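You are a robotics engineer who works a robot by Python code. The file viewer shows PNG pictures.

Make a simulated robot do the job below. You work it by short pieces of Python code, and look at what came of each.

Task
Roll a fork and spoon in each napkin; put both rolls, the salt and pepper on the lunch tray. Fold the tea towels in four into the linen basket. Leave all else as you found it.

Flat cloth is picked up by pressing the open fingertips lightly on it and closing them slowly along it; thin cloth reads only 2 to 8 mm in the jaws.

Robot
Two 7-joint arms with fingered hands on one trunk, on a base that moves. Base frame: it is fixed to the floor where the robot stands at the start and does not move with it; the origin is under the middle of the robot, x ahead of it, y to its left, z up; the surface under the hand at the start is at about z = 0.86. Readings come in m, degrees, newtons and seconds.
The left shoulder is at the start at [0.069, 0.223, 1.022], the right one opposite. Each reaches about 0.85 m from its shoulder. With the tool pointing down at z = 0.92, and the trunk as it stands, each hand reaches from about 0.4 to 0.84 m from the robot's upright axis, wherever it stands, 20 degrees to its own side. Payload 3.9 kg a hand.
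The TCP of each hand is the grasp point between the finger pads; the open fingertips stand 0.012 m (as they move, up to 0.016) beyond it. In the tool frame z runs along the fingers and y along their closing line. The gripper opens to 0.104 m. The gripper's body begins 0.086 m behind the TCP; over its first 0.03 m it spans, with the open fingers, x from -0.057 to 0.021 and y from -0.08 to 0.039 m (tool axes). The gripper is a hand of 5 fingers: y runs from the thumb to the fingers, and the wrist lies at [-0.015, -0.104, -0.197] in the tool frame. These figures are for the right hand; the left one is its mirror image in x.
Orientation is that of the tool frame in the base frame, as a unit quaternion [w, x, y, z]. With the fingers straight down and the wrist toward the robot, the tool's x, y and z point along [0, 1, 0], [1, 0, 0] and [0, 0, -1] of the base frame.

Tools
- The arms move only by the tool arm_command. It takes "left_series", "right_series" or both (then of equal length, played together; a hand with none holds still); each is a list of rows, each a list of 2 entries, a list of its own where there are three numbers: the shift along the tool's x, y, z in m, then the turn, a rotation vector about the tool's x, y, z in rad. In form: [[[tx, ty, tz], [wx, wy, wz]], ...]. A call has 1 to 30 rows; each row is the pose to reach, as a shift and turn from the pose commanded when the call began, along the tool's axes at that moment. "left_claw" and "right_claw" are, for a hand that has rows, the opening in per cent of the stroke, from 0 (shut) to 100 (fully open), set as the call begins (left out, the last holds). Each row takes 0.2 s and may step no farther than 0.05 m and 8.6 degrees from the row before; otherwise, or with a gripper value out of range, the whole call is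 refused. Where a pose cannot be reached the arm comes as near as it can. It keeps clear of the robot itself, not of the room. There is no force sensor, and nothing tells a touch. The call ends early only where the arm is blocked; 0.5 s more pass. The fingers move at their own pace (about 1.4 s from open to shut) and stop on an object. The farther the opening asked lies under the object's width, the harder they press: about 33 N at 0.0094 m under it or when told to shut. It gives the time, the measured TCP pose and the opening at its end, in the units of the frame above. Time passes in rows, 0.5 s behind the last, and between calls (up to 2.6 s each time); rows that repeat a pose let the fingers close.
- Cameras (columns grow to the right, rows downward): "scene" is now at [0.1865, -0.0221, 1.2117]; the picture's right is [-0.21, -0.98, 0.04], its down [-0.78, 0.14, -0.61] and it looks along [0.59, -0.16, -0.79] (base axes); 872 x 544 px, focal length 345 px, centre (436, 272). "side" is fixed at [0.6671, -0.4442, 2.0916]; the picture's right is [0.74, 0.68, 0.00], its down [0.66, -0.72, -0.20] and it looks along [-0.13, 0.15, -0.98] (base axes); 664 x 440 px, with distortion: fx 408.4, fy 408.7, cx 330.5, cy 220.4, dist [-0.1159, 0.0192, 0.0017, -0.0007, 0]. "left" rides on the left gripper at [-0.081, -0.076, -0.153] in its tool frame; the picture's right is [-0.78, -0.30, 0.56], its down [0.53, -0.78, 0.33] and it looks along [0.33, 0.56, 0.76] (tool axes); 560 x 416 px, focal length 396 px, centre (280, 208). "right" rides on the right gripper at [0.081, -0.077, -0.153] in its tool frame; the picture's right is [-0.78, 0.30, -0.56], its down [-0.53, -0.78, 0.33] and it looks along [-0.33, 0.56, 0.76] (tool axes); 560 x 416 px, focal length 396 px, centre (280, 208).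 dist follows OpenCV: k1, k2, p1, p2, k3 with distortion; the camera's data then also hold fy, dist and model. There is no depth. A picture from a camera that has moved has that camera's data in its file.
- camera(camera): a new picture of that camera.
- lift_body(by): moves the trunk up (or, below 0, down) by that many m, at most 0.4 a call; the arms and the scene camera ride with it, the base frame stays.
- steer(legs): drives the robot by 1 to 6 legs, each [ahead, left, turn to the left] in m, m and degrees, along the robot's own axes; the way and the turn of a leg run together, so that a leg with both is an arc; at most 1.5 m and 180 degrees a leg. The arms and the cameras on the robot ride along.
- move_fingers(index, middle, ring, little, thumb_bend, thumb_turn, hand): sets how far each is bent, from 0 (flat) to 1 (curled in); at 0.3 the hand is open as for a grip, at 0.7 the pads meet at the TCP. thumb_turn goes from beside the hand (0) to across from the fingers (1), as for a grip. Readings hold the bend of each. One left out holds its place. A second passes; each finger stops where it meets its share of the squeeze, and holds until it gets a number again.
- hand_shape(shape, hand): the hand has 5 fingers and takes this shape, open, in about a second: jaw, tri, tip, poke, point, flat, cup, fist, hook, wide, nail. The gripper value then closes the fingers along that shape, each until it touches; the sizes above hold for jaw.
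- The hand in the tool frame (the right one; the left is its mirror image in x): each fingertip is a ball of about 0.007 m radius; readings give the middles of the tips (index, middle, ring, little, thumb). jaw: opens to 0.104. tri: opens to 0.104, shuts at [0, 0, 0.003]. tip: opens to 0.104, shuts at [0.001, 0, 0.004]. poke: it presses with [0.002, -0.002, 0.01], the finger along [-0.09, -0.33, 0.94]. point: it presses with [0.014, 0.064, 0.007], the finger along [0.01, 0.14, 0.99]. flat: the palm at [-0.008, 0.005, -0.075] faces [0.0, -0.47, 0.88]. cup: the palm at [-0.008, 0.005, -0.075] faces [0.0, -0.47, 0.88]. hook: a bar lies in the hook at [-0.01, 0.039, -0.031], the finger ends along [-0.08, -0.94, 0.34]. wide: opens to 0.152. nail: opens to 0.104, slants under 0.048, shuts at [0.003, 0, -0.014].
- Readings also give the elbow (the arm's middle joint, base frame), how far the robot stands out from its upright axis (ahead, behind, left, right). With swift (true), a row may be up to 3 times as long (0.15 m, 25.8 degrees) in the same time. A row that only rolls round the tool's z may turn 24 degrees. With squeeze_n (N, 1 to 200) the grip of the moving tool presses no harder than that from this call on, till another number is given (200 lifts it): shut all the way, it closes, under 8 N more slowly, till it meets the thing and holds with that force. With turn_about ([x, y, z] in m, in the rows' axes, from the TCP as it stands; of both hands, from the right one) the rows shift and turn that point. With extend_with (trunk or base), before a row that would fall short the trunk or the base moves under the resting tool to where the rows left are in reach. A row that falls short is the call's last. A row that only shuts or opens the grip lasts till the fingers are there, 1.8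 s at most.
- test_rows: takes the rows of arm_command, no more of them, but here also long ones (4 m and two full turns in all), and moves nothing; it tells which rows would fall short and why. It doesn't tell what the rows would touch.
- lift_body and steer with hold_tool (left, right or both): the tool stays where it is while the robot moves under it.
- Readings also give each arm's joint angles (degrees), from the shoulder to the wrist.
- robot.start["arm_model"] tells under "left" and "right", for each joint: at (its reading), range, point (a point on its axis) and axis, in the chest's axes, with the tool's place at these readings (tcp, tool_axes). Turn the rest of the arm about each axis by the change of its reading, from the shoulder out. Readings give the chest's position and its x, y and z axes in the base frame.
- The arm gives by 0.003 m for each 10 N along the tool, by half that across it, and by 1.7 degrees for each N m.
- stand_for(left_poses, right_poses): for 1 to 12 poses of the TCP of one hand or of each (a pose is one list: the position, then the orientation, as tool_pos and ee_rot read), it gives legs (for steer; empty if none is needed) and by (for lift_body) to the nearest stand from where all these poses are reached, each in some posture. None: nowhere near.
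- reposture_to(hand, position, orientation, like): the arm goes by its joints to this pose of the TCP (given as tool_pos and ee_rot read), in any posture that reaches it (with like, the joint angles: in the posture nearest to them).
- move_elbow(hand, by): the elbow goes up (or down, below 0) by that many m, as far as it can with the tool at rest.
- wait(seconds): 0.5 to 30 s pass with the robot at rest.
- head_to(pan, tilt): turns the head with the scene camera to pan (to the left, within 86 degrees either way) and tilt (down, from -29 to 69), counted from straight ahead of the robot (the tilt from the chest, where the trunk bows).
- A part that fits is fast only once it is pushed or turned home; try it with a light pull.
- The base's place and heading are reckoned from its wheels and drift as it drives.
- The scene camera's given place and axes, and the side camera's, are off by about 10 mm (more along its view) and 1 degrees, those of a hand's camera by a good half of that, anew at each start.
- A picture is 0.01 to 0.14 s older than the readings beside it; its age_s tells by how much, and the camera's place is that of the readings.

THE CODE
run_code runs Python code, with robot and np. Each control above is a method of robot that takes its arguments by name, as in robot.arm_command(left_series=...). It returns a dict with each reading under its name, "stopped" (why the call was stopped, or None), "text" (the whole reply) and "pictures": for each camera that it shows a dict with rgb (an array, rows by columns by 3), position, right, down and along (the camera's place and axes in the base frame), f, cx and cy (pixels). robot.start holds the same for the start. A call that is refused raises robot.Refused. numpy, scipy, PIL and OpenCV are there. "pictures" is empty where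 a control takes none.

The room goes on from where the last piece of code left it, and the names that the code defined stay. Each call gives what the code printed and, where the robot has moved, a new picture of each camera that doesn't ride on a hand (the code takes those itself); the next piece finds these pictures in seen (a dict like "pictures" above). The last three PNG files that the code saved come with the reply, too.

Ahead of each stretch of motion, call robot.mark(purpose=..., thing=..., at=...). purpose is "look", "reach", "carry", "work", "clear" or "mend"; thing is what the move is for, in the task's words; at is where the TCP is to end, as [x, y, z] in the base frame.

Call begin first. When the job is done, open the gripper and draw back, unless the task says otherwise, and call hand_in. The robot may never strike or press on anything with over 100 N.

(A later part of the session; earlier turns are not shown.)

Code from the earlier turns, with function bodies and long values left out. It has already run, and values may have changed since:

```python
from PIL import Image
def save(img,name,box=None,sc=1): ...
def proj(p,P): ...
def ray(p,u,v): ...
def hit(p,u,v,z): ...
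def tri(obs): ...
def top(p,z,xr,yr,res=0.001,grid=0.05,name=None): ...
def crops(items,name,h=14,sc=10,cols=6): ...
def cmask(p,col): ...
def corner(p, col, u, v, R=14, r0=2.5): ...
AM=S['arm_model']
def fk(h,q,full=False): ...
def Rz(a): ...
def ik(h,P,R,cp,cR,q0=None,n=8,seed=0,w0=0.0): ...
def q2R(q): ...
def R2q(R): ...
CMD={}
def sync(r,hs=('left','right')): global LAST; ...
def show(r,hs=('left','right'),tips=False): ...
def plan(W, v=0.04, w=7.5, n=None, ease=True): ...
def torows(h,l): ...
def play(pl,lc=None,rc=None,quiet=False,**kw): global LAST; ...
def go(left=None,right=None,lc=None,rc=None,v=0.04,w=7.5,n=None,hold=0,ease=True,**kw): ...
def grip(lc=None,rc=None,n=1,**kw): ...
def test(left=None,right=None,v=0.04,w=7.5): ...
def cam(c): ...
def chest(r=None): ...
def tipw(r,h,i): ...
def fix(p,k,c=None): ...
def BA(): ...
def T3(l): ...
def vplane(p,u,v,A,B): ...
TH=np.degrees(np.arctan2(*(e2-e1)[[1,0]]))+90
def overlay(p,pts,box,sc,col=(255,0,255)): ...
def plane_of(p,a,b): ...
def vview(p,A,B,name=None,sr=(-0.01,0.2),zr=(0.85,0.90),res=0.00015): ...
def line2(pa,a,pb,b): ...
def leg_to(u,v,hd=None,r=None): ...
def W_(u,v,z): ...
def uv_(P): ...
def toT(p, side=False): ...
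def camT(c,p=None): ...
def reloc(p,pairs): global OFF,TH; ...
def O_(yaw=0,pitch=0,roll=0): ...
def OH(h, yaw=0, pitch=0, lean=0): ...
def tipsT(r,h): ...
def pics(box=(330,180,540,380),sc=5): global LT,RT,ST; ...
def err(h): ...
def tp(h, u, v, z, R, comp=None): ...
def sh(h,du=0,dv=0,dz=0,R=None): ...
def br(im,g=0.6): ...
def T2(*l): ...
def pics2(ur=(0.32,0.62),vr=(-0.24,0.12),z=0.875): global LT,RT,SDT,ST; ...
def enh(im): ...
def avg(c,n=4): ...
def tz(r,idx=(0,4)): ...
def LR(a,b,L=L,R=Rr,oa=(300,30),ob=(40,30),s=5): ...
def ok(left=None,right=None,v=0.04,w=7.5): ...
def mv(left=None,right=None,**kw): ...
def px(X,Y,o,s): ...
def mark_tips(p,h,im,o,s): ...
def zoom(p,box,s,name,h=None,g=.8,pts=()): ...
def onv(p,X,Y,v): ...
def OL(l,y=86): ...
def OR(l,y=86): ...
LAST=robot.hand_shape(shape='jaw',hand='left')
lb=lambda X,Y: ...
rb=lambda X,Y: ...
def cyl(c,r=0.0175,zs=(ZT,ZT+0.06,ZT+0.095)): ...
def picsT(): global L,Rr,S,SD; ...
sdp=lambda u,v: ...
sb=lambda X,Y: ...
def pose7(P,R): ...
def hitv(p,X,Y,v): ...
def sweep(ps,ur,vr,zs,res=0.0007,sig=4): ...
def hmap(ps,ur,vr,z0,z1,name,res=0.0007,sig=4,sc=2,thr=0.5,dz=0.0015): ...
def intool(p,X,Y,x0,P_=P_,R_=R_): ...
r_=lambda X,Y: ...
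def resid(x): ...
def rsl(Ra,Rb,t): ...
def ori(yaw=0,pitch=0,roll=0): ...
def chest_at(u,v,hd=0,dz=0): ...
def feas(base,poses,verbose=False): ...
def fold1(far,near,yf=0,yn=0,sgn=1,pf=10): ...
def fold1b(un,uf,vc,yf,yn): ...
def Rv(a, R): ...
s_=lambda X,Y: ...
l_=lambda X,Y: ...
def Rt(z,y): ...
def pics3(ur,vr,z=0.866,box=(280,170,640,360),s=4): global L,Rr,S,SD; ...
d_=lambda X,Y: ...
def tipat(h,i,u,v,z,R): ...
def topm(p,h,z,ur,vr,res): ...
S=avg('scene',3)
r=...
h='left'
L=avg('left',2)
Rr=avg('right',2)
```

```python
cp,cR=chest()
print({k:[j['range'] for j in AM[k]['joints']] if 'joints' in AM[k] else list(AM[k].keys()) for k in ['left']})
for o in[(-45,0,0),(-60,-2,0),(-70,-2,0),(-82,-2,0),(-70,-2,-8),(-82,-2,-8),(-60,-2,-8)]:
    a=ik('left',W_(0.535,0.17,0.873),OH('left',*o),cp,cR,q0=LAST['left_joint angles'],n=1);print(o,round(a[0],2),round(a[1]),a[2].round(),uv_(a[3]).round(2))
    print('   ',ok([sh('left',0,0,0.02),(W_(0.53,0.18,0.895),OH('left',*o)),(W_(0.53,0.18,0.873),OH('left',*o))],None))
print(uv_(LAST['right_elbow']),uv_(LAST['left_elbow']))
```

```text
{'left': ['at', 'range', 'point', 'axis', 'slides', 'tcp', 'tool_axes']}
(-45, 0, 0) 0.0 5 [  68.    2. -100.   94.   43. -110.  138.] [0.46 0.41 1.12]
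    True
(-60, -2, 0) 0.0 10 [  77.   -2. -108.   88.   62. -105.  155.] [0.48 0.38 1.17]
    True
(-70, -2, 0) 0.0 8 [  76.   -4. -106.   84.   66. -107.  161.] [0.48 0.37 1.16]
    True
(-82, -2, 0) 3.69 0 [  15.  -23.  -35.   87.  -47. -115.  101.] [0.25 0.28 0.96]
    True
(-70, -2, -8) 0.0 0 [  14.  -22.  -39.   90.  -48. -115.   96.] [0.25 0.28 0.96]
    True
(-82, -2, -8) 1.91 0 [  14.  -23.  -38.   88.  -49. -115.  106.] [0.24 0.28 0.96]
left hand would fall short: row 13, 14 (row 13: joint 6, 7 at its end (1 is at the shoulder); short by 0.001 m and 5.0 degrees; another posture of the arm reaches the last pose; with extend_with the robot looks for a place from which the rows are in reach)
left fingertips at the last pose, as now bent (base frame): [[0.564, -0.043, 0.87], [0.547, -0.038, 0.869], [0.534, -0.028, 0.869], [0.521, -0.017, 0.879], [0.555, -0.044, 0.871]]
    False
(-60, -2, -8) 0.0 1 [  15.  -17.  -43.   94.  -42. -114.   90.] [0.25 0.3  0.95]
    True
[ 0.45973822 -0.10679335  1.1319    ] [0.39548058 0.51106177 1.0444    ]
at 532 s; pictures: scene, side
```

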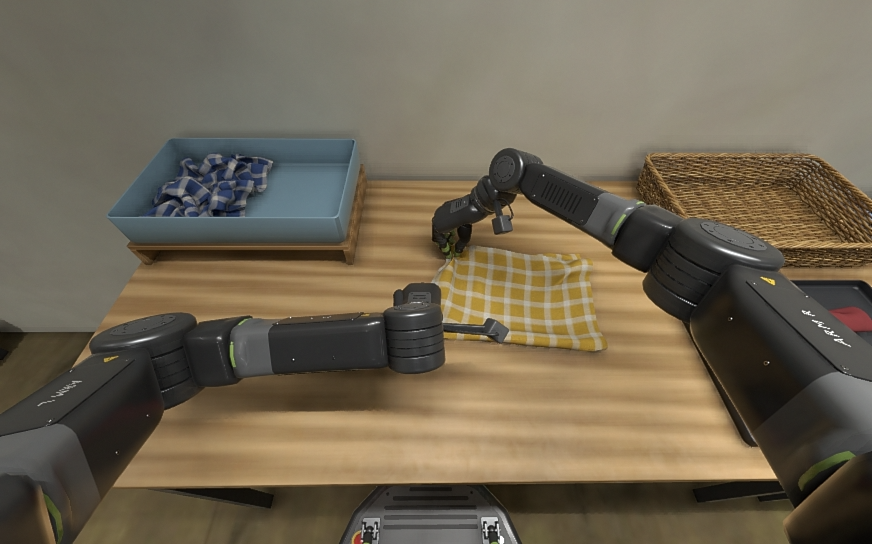

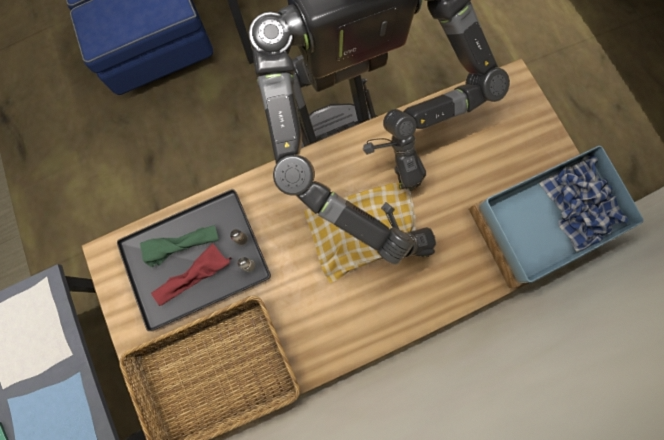

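```python
RLq=OH('left',-72,-1,-3)
ti=np.array([-0.0062,0.029,0.005])
Pq=W_(0.561,0.211,0.879)-RLq@ti;print(uv_(Pq))
robot.mark(purpose='mend',thing='crease corner of the yellow tea towel',at=(Pq-[0,0,0.01]).tolist())
r=mv([sh('left',0,0,0.016),(Pq+[0,0,0.014],rsl(CMD['left'][1],RLq,0.8)),(Pq,RLq)],None,lc=43,v=0.012,w=6.5)
h='left';print(h,uv_(CMD[h][0]).round(4),(Rz(-TH)@err(h)).round(4),[uv_(tipw(LAST,h,i)).round(4).tolist() for i in (0,1,2,4)],LAST['left_width'],LAST['right_width'])
L=avg('left',2);zoom(L,(120,120,460,416),3.2,'b.png',g=.7);
a=topm(L,'left',0.865,(0.48,0.64),(0.11,0.27),0.00022);Image.fromarray(br(a,.8)).save('a.png')
```

```text
[0.54592771 0.1854952  0.88417407]
t 535.8 stopped None
  left pos [0.5734, -0.0436, 0.8855] err mm [-0.  -2.4  1.3] rot err 0.1 w 0.0441 bend [0.53, 0.53, 0.53, 0.53, 0.54, 1.0] q [69.9, 0.1, -97.2, 86.5, 55.3, -115.3, 159.9] elb [0.5846, 0.1819, 1.1319]
left [0.5459 0.1855 0.8842] [ 0.0009 -0.0022  0.0013] [[0.5623, 0.2101, 0.8812], [0.5454, 0.2154, 0.8801], [0.5289, 0.2206, 0.8833], [0.5382, 0.1544, 0.8828]] 0.0441 0.0
at 536 s; pictures: scene, side, b.png, a.png
```

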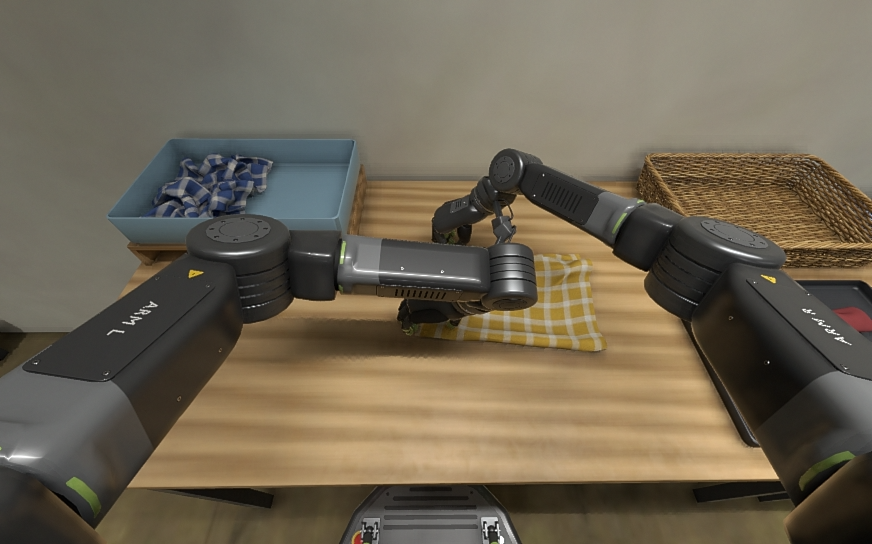

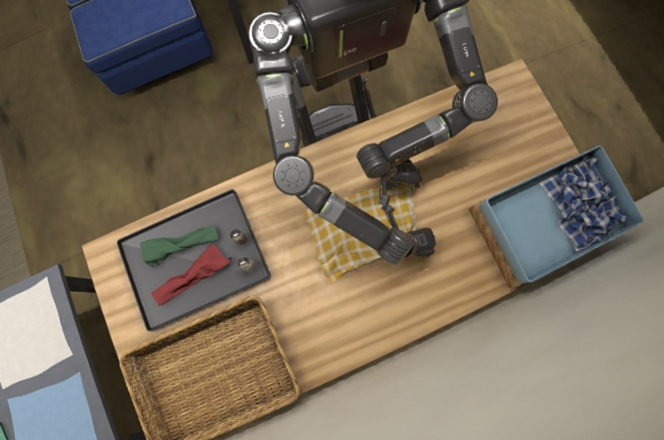

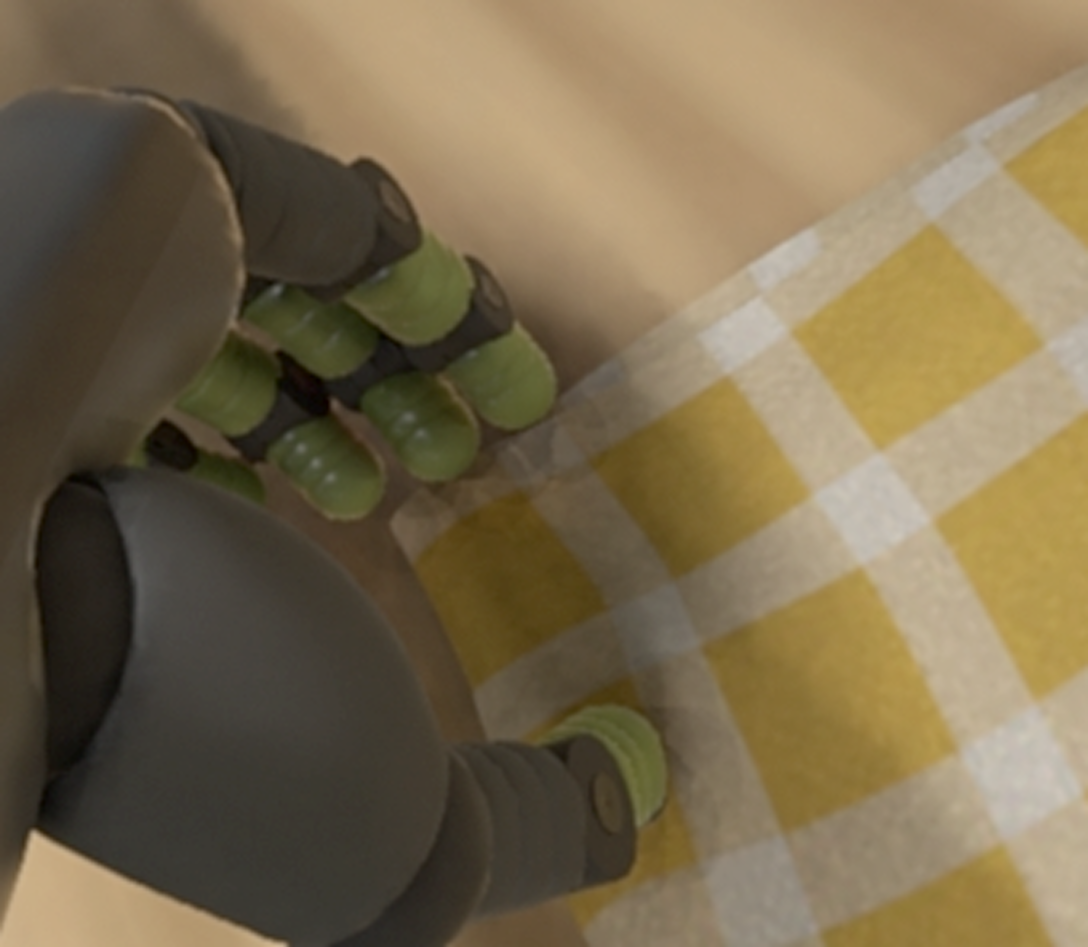

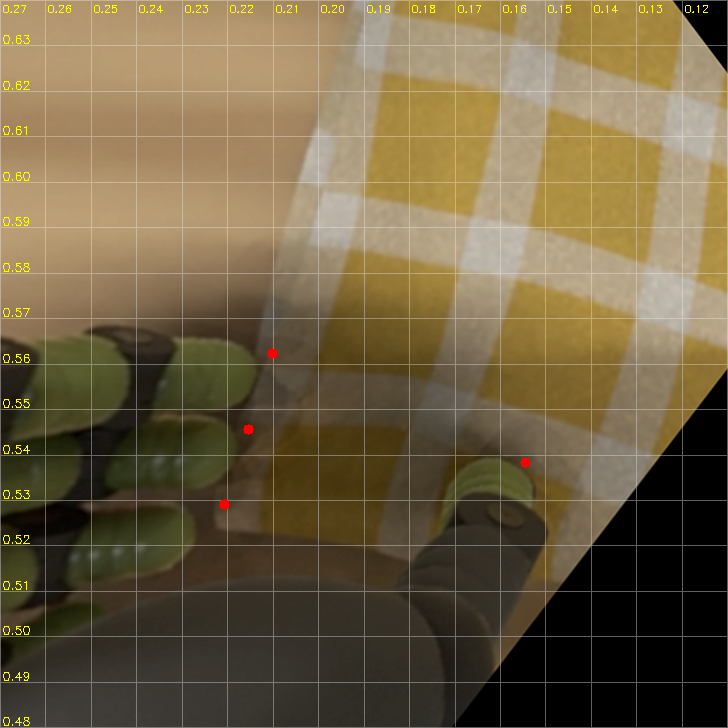

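```python
RLq2=OH('left',-70,-1,-3)
dn=sh('left',0.0,0.001,-0.0152,RLq2)
yy=RLq2[:,1].copy();yy[2]=0;yy/=np.linalg.norm(yy)
cl=[(dn[0]-yy*a_+[0,0,b_],RLq2) for a_,b_ in ((.005,0),(.011,0),(.017,0),(.021,.001),(.021,.003))]
if ok([dn]+cl[2:],None):
    r=mv([dn],None,v=0.007,quiet=True)
    print((Rz(-TH)@err('left')).round(4),[uv_(tipw(LAST,'left',i)).round(4).tolist() for i in (0,1,2,4)])
    r=play({'left':cl},0,None,squeeze_n=20)
    print([uv_(tipw(LAST,'left',i)).round(4).tolist() for i in (0,1,2,4)])
    L=avg('left',1);zoom(L,(120,120,460,416),3.2,'b.png',g=.7);
```

```text
[ 0.0014 -0.001   0.0035] [[0.5637, 0.2117, 0.8684], [0.547, 0.2154, 0.8688], [0.5307, 0.2234, 0.8705], [0.5377, 0.1569, 0.8697]]
t 538.4 stopped None
  left pos [0.5619, -0.0572, 0.8733] err mm [ 2.5 -1.6  1.3] rot err 0.1 w 0.0132 bend [0.66, 0.65, 0.67, 0.68, 0.64, 1.0] q [68.5, -2.6, -98.0, 84.2, 53.5, -114.3, 159.0] elb [0.5735, 0.1681, 1.1238]
[[0.5513, 0.1744, 0.8684], [0.5369, 0.1828, 0.8692], [0.5192, 0.1864, 0.8714], [0.5375, 0.1518, 0.8708]]
at 539 s; pictures: scene, side, b.png
```

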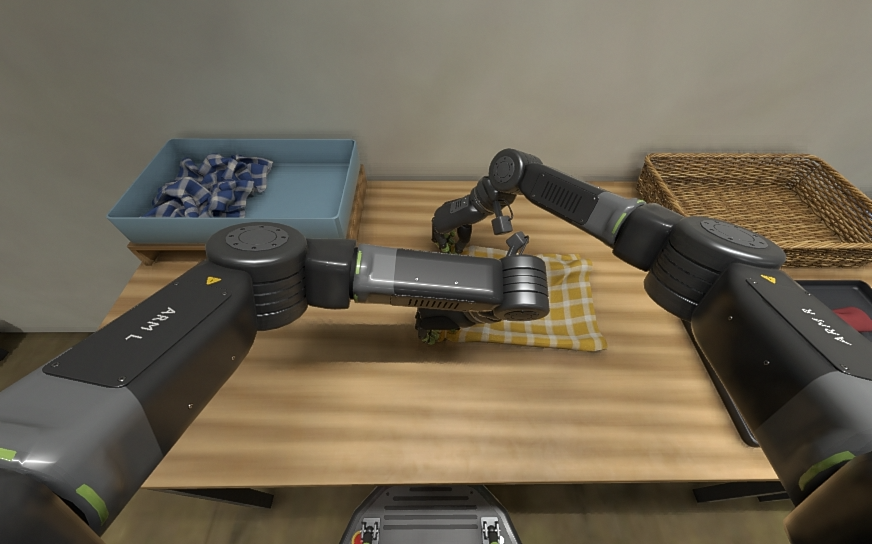

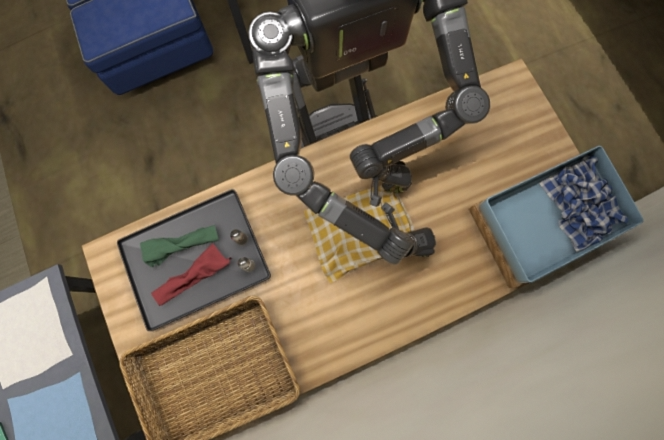

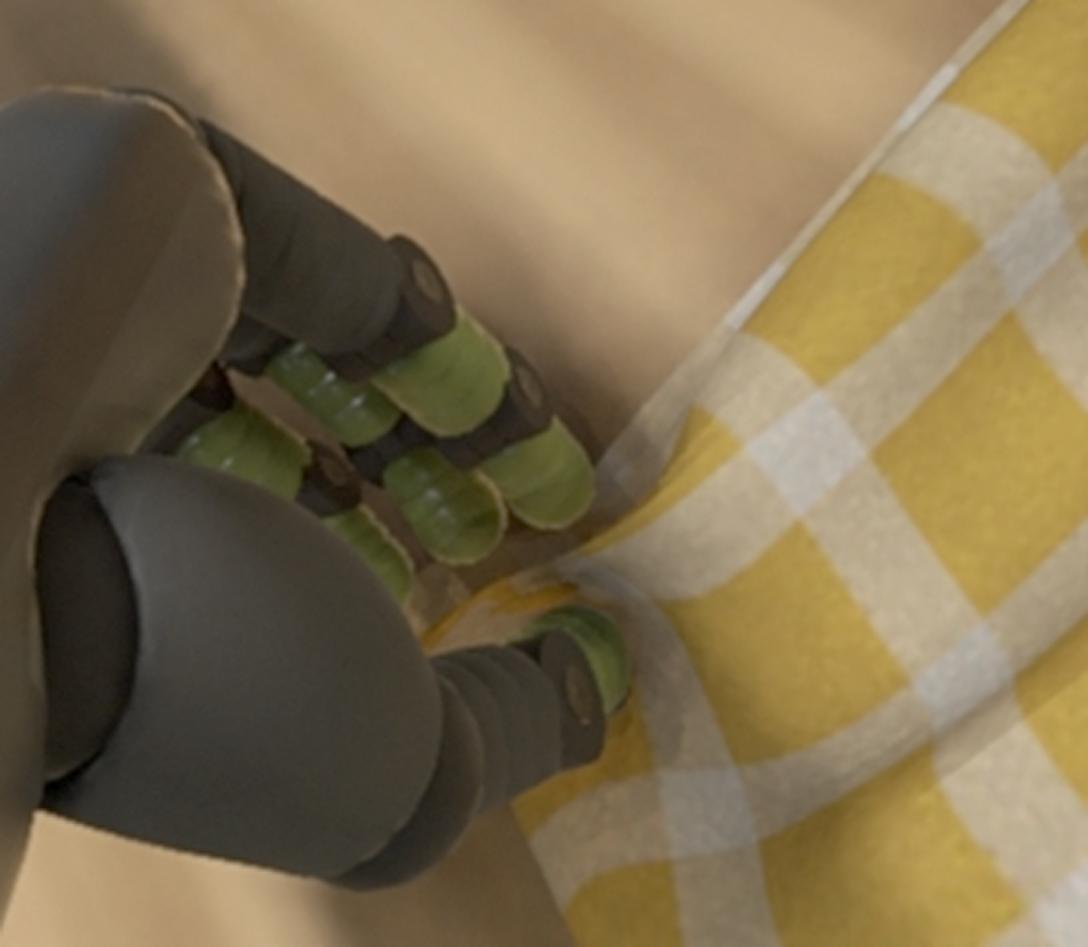

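```python
L=avg('left',2);zoom(L,(120,120,460,416),3.2,'b.png',g=.7);
Rr=avg('right',2);save(br(Rr['rgb'],.7),'a.png',sc=2)
```

```text
at 539 s; pictures: b.png, a.png
```

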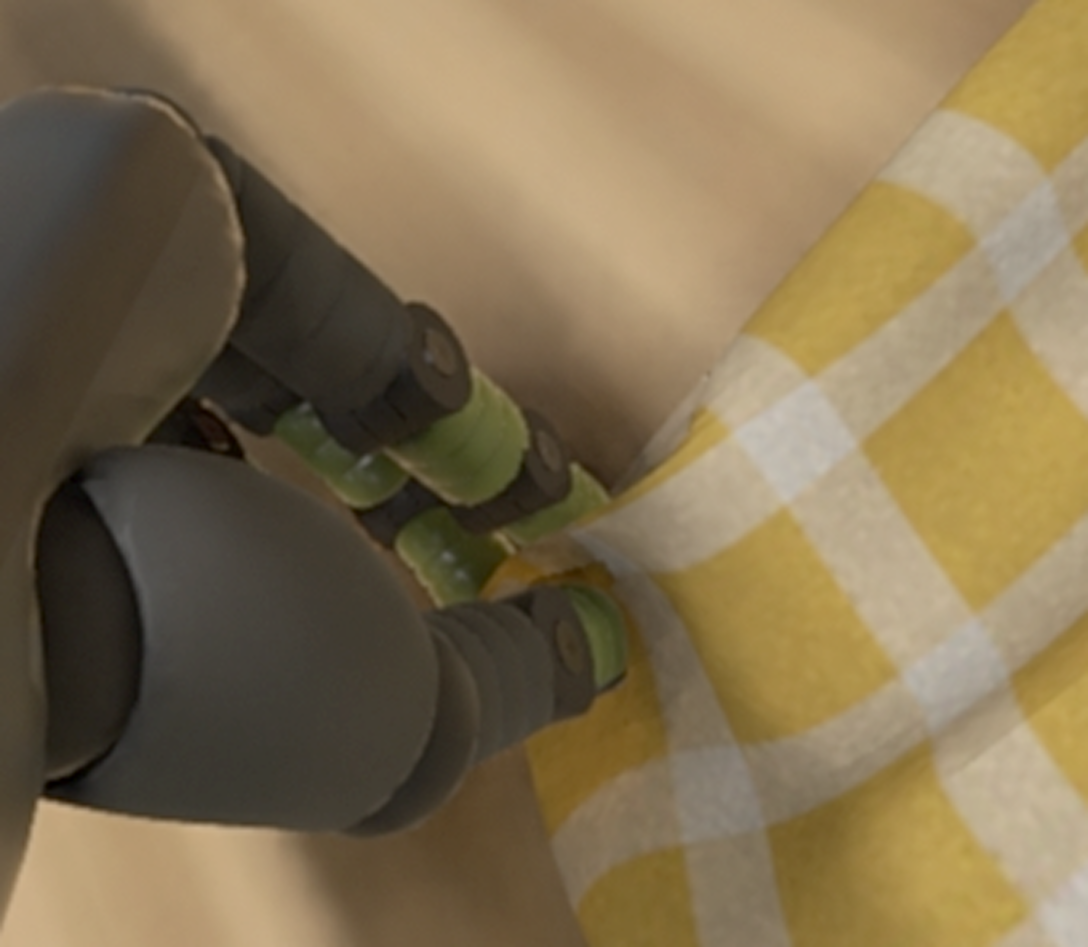

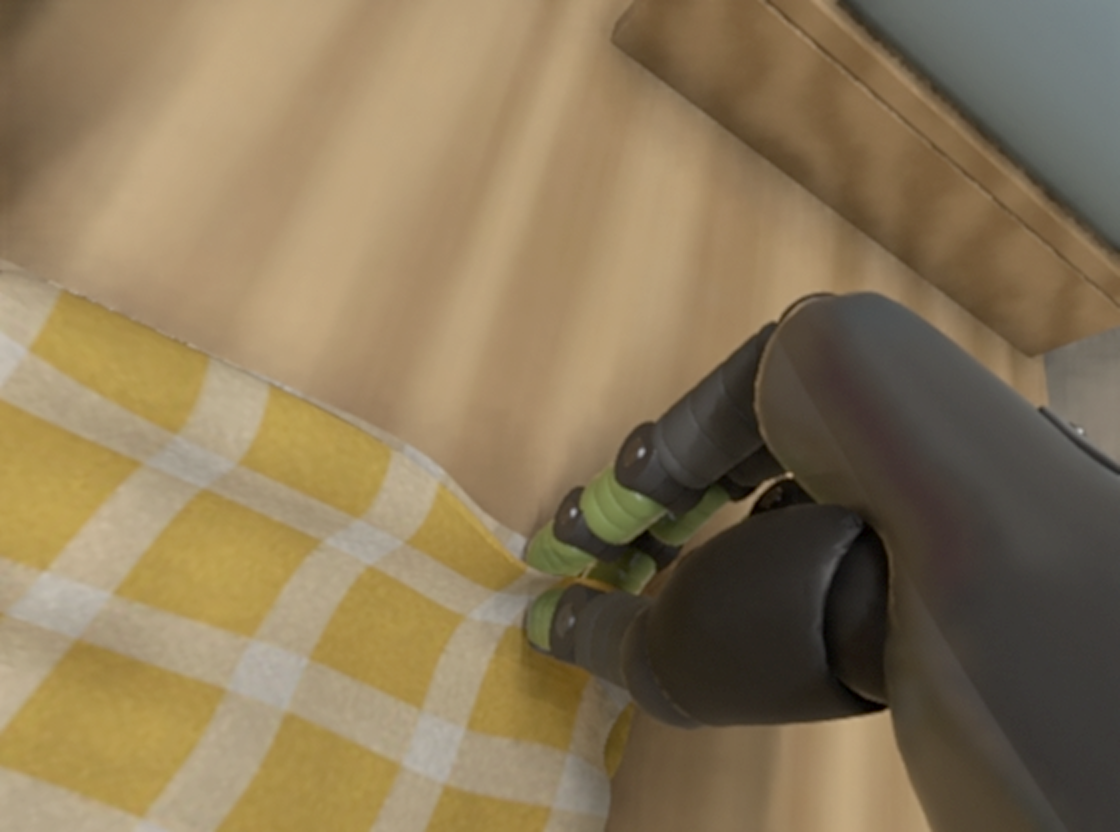

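```python
PL0=uv_(CMD['left'][0]);PR0=uv_(CMD['right'][0]);print(PL0,PR0)
sep=np.linalg.norm((PL0-PR0)[:2]);a0=np.degrees(np.arctan2(*(PR0-PL0)[1::-1]));print(sep,a0)
def pair(u,v,z,ang,oL,oR,sep_=None,dz=0):
    s=sep_ or sep;d=np.array([np.cos(np.radians(ang)),np.sin(np.radians(ang)),0])*s/2
    c=np.array([u,v,z]);return (W_(*(c-d+[0,0,dz/2])),OH('left',*oL)),(W_(*(c+d-[0,0,dz/2])),OH('right',*oR))
c0=(PL0+PR0)/2
A=[pair(c0[0],c0[1]-0.003,0.90,a0-1,(-67,0,-4),(81,-1,-1)),pair(c0[0],c0[1]-0.025,0.99,a0-10,(-56,3,-7),(72,2,-4))]
B=[pair(0.63,0.085,1.12,-42,(-30,10,-10),(46,10,-8)),pair(0.68,0.08,1.23,-75,(-3,22,-12),(16,22,-11)),pair(0.83,0.09,1.29,-90,(10,32,-12),(4,32,-12))]
print(ok([a for a,b in A+B],[b for a,b in A+B]))
SD=avg('side',1);print([hit(SD,*q,z).round(2) for q,z in(((213,50),0.0),((112,92),0.0),((197,20),0.3),((88,62),0.3))])
robot.mark(purpose='carry',thing='yellow tea towel, folded in two',at=A[-1][1][0].tolist())
r=mv([a for a,b in A],[b for a,b in A],v=[0.01,0.02],w=5)
L=avg('left',1);Rr=avg('right',1);SD=avg('side',2);S=avg('scene',1)
save(br(np.hstack([L['rgb'],Rr['rgb']]),.7),'b.png',sc=1.6);zoom(SD,(290,150,460,300),7,'a.png',g=.7);zoom(S,(380,150,640,370),5,'c.png',g=.7);
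```

```text
[0.53874529 0.16676165 0.87197407] [0.71365537 0.15025943 0.87375375]
0.17568682464588528 -5.389725091986366
True
[array([-0.83, -0.19,  0.  ]), array([-0.84, -0.84,  0.  ]), array([-0.81, -0.2 ,  0.3 ]), array([-0.84, -0.81,  0.3 ])]
t 542.4 stopped None
  left pos [0.5574, -0.069, 0.9905] err mm [-0.6 -3.2  0.5] rot err 0.2 w 0.0001 bend [0.68, 0.7, 0.72, 0.72, 0.7, 1.0] q [88.3, -2.4, -100.0, 99.2, 64.9, -115.2, 157.3] elb [0.5952, 0.1596, 1.2317]
  right pos [0.6922, -0.177, 0.989] err mm [-3.  -1.5 -1. ] rot err 0.3 w 0.0 bend [0.68, 0.7, 0.71, 0.72, 0.7, 1.0] q [77.4, 29.0, -78.4, 68.2, 104.9, -61.5, -39.9] elb [0.3403, -0.3316, 1.1815]
at 542 s; pictures: scene, side, b.png, a.png, c.png
```

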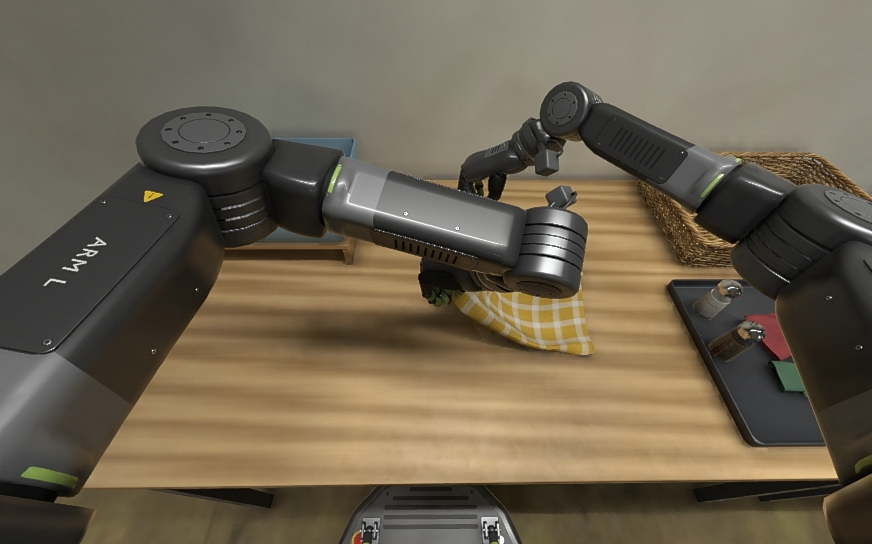

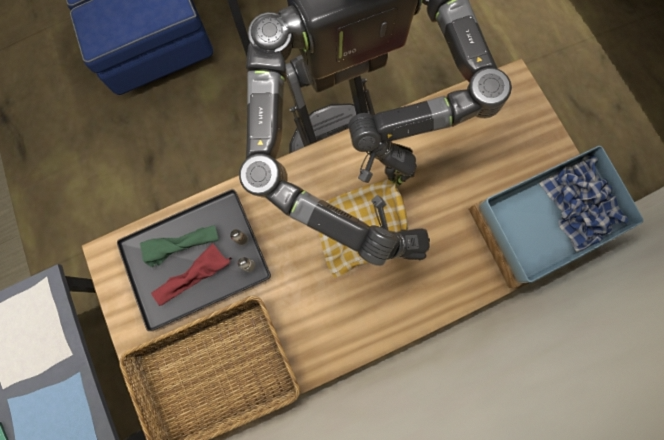

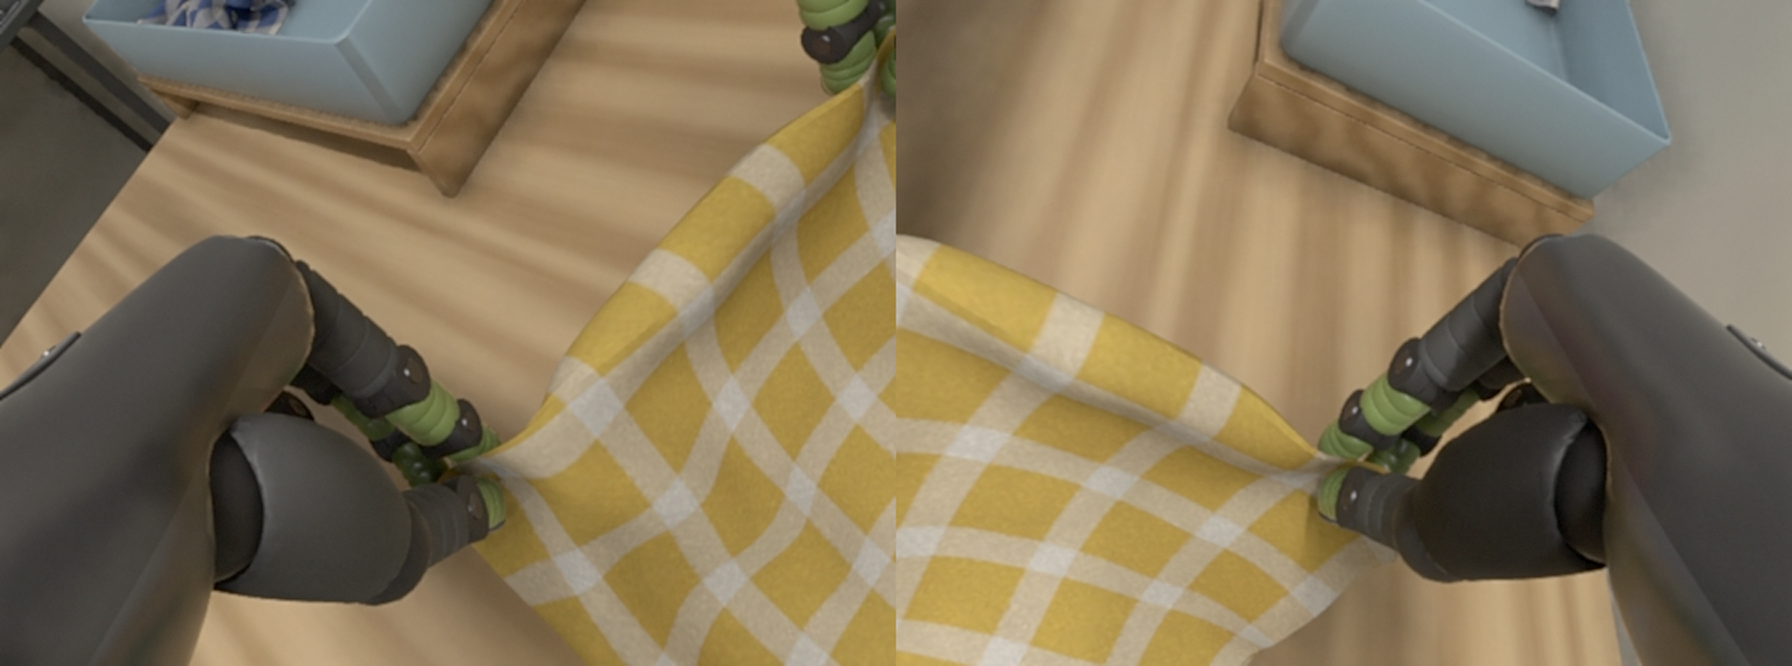

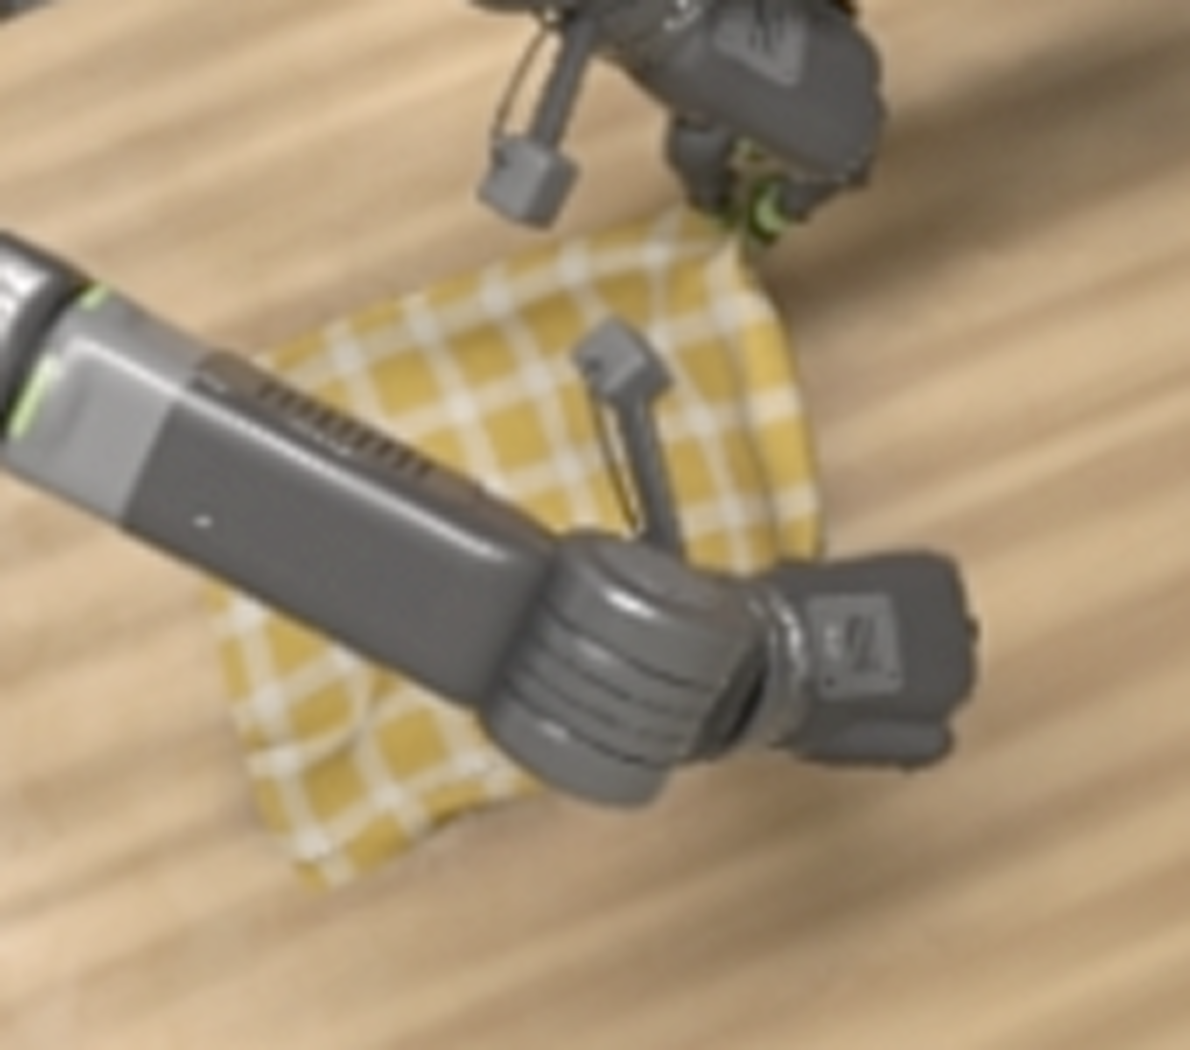

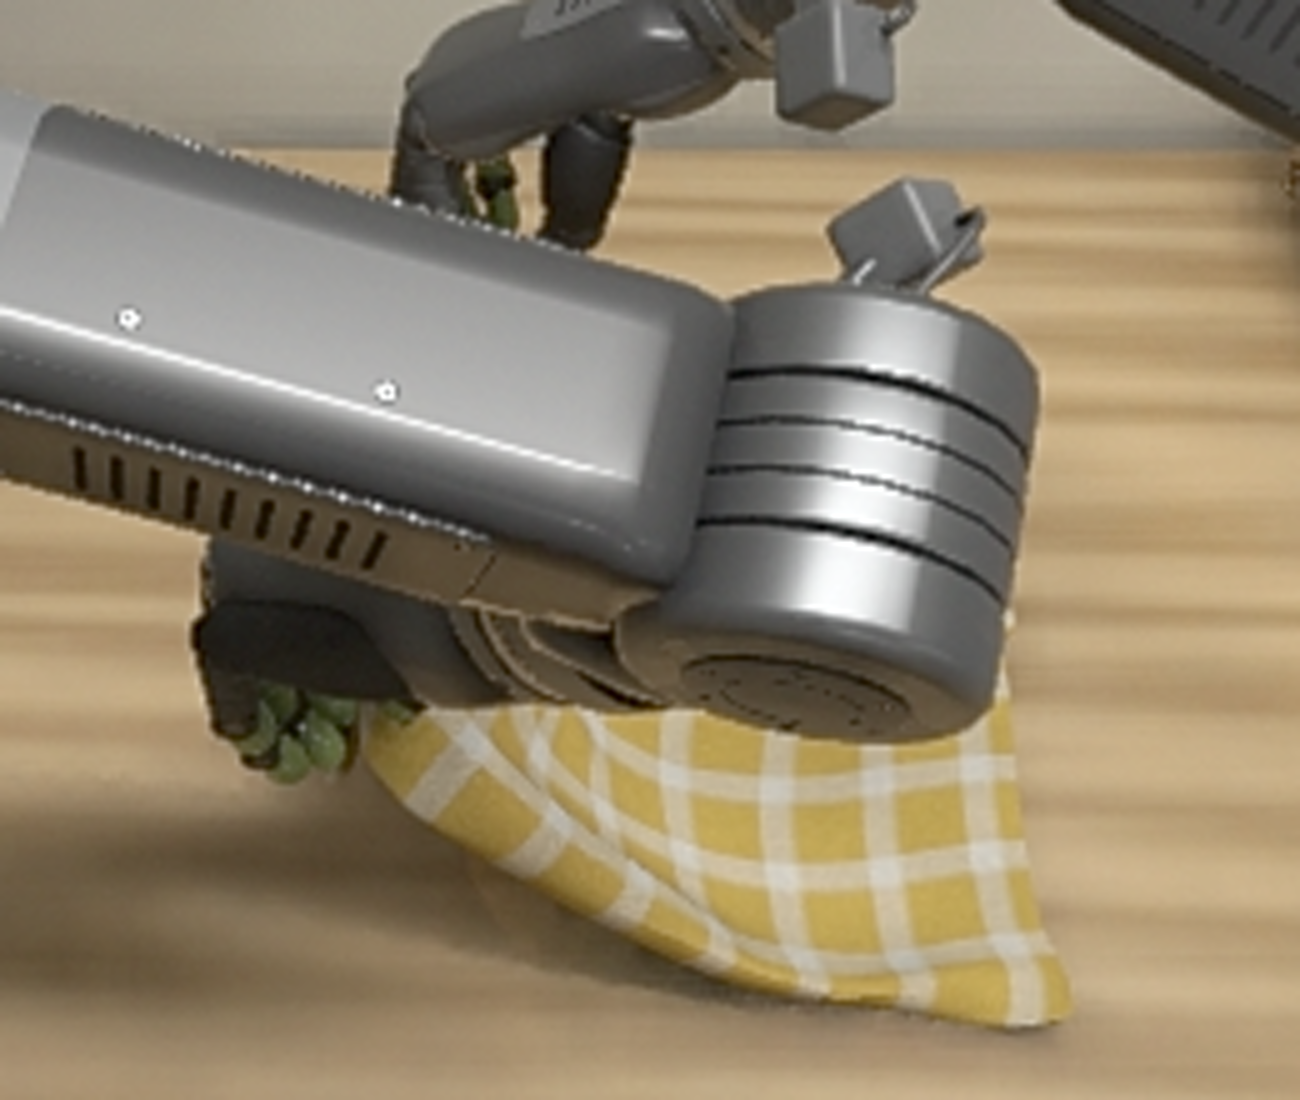

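```python
robot.mark(purpose='carry',thing='yellow tea towel, folded in two',at=B[-1][1][0].tolist())
r=mv([a for a,b in B],[b for a,b in B],v=[0.022,0.022,0.022],w=5.5)
L=avg('left',1);Rr=avg('right',1);SD=avg('side',2);S=avg('scene',2)
save(br(np.hstack([L['rgb'],Rr['rgb']]),.7),'b.png',sc=1.6);zoom(SD,(290,200,480,380),6,'a.png',g=.7);zoom(S,(380,0,640,240),5,'c.png',g=.7);
```

```text
t 548.2 stopped None
  left pos [0.8303, -0.1614, 1.291] err mm [-1.1 -1.   1. ] rot err 0.3 w 0.0001 bend [0.68, 0.7, 0.72, 0.72, 0.7, 1.0] q [111.2, 18.5, -96.9, 72.7, 57.4, -42.1, 66.5] elb [0.6158, 0.2775, 1.3601]
  right pos [0.7595, -0.3237, 1.2895] err mm [-2.5 -1.9 -0.5] rot err 0.3 w 0.0 bend [0.68, 0.7, 0.71, 0.72, 0.7, 1.0] q [98.6, 41.9, -75.8, 81.0, 59.8, -47.8, 44.3] elb [0.2847, -0.3766, 1.2911]
at 549 s; pictures: scene, side, b.png, a.png, c.png
```

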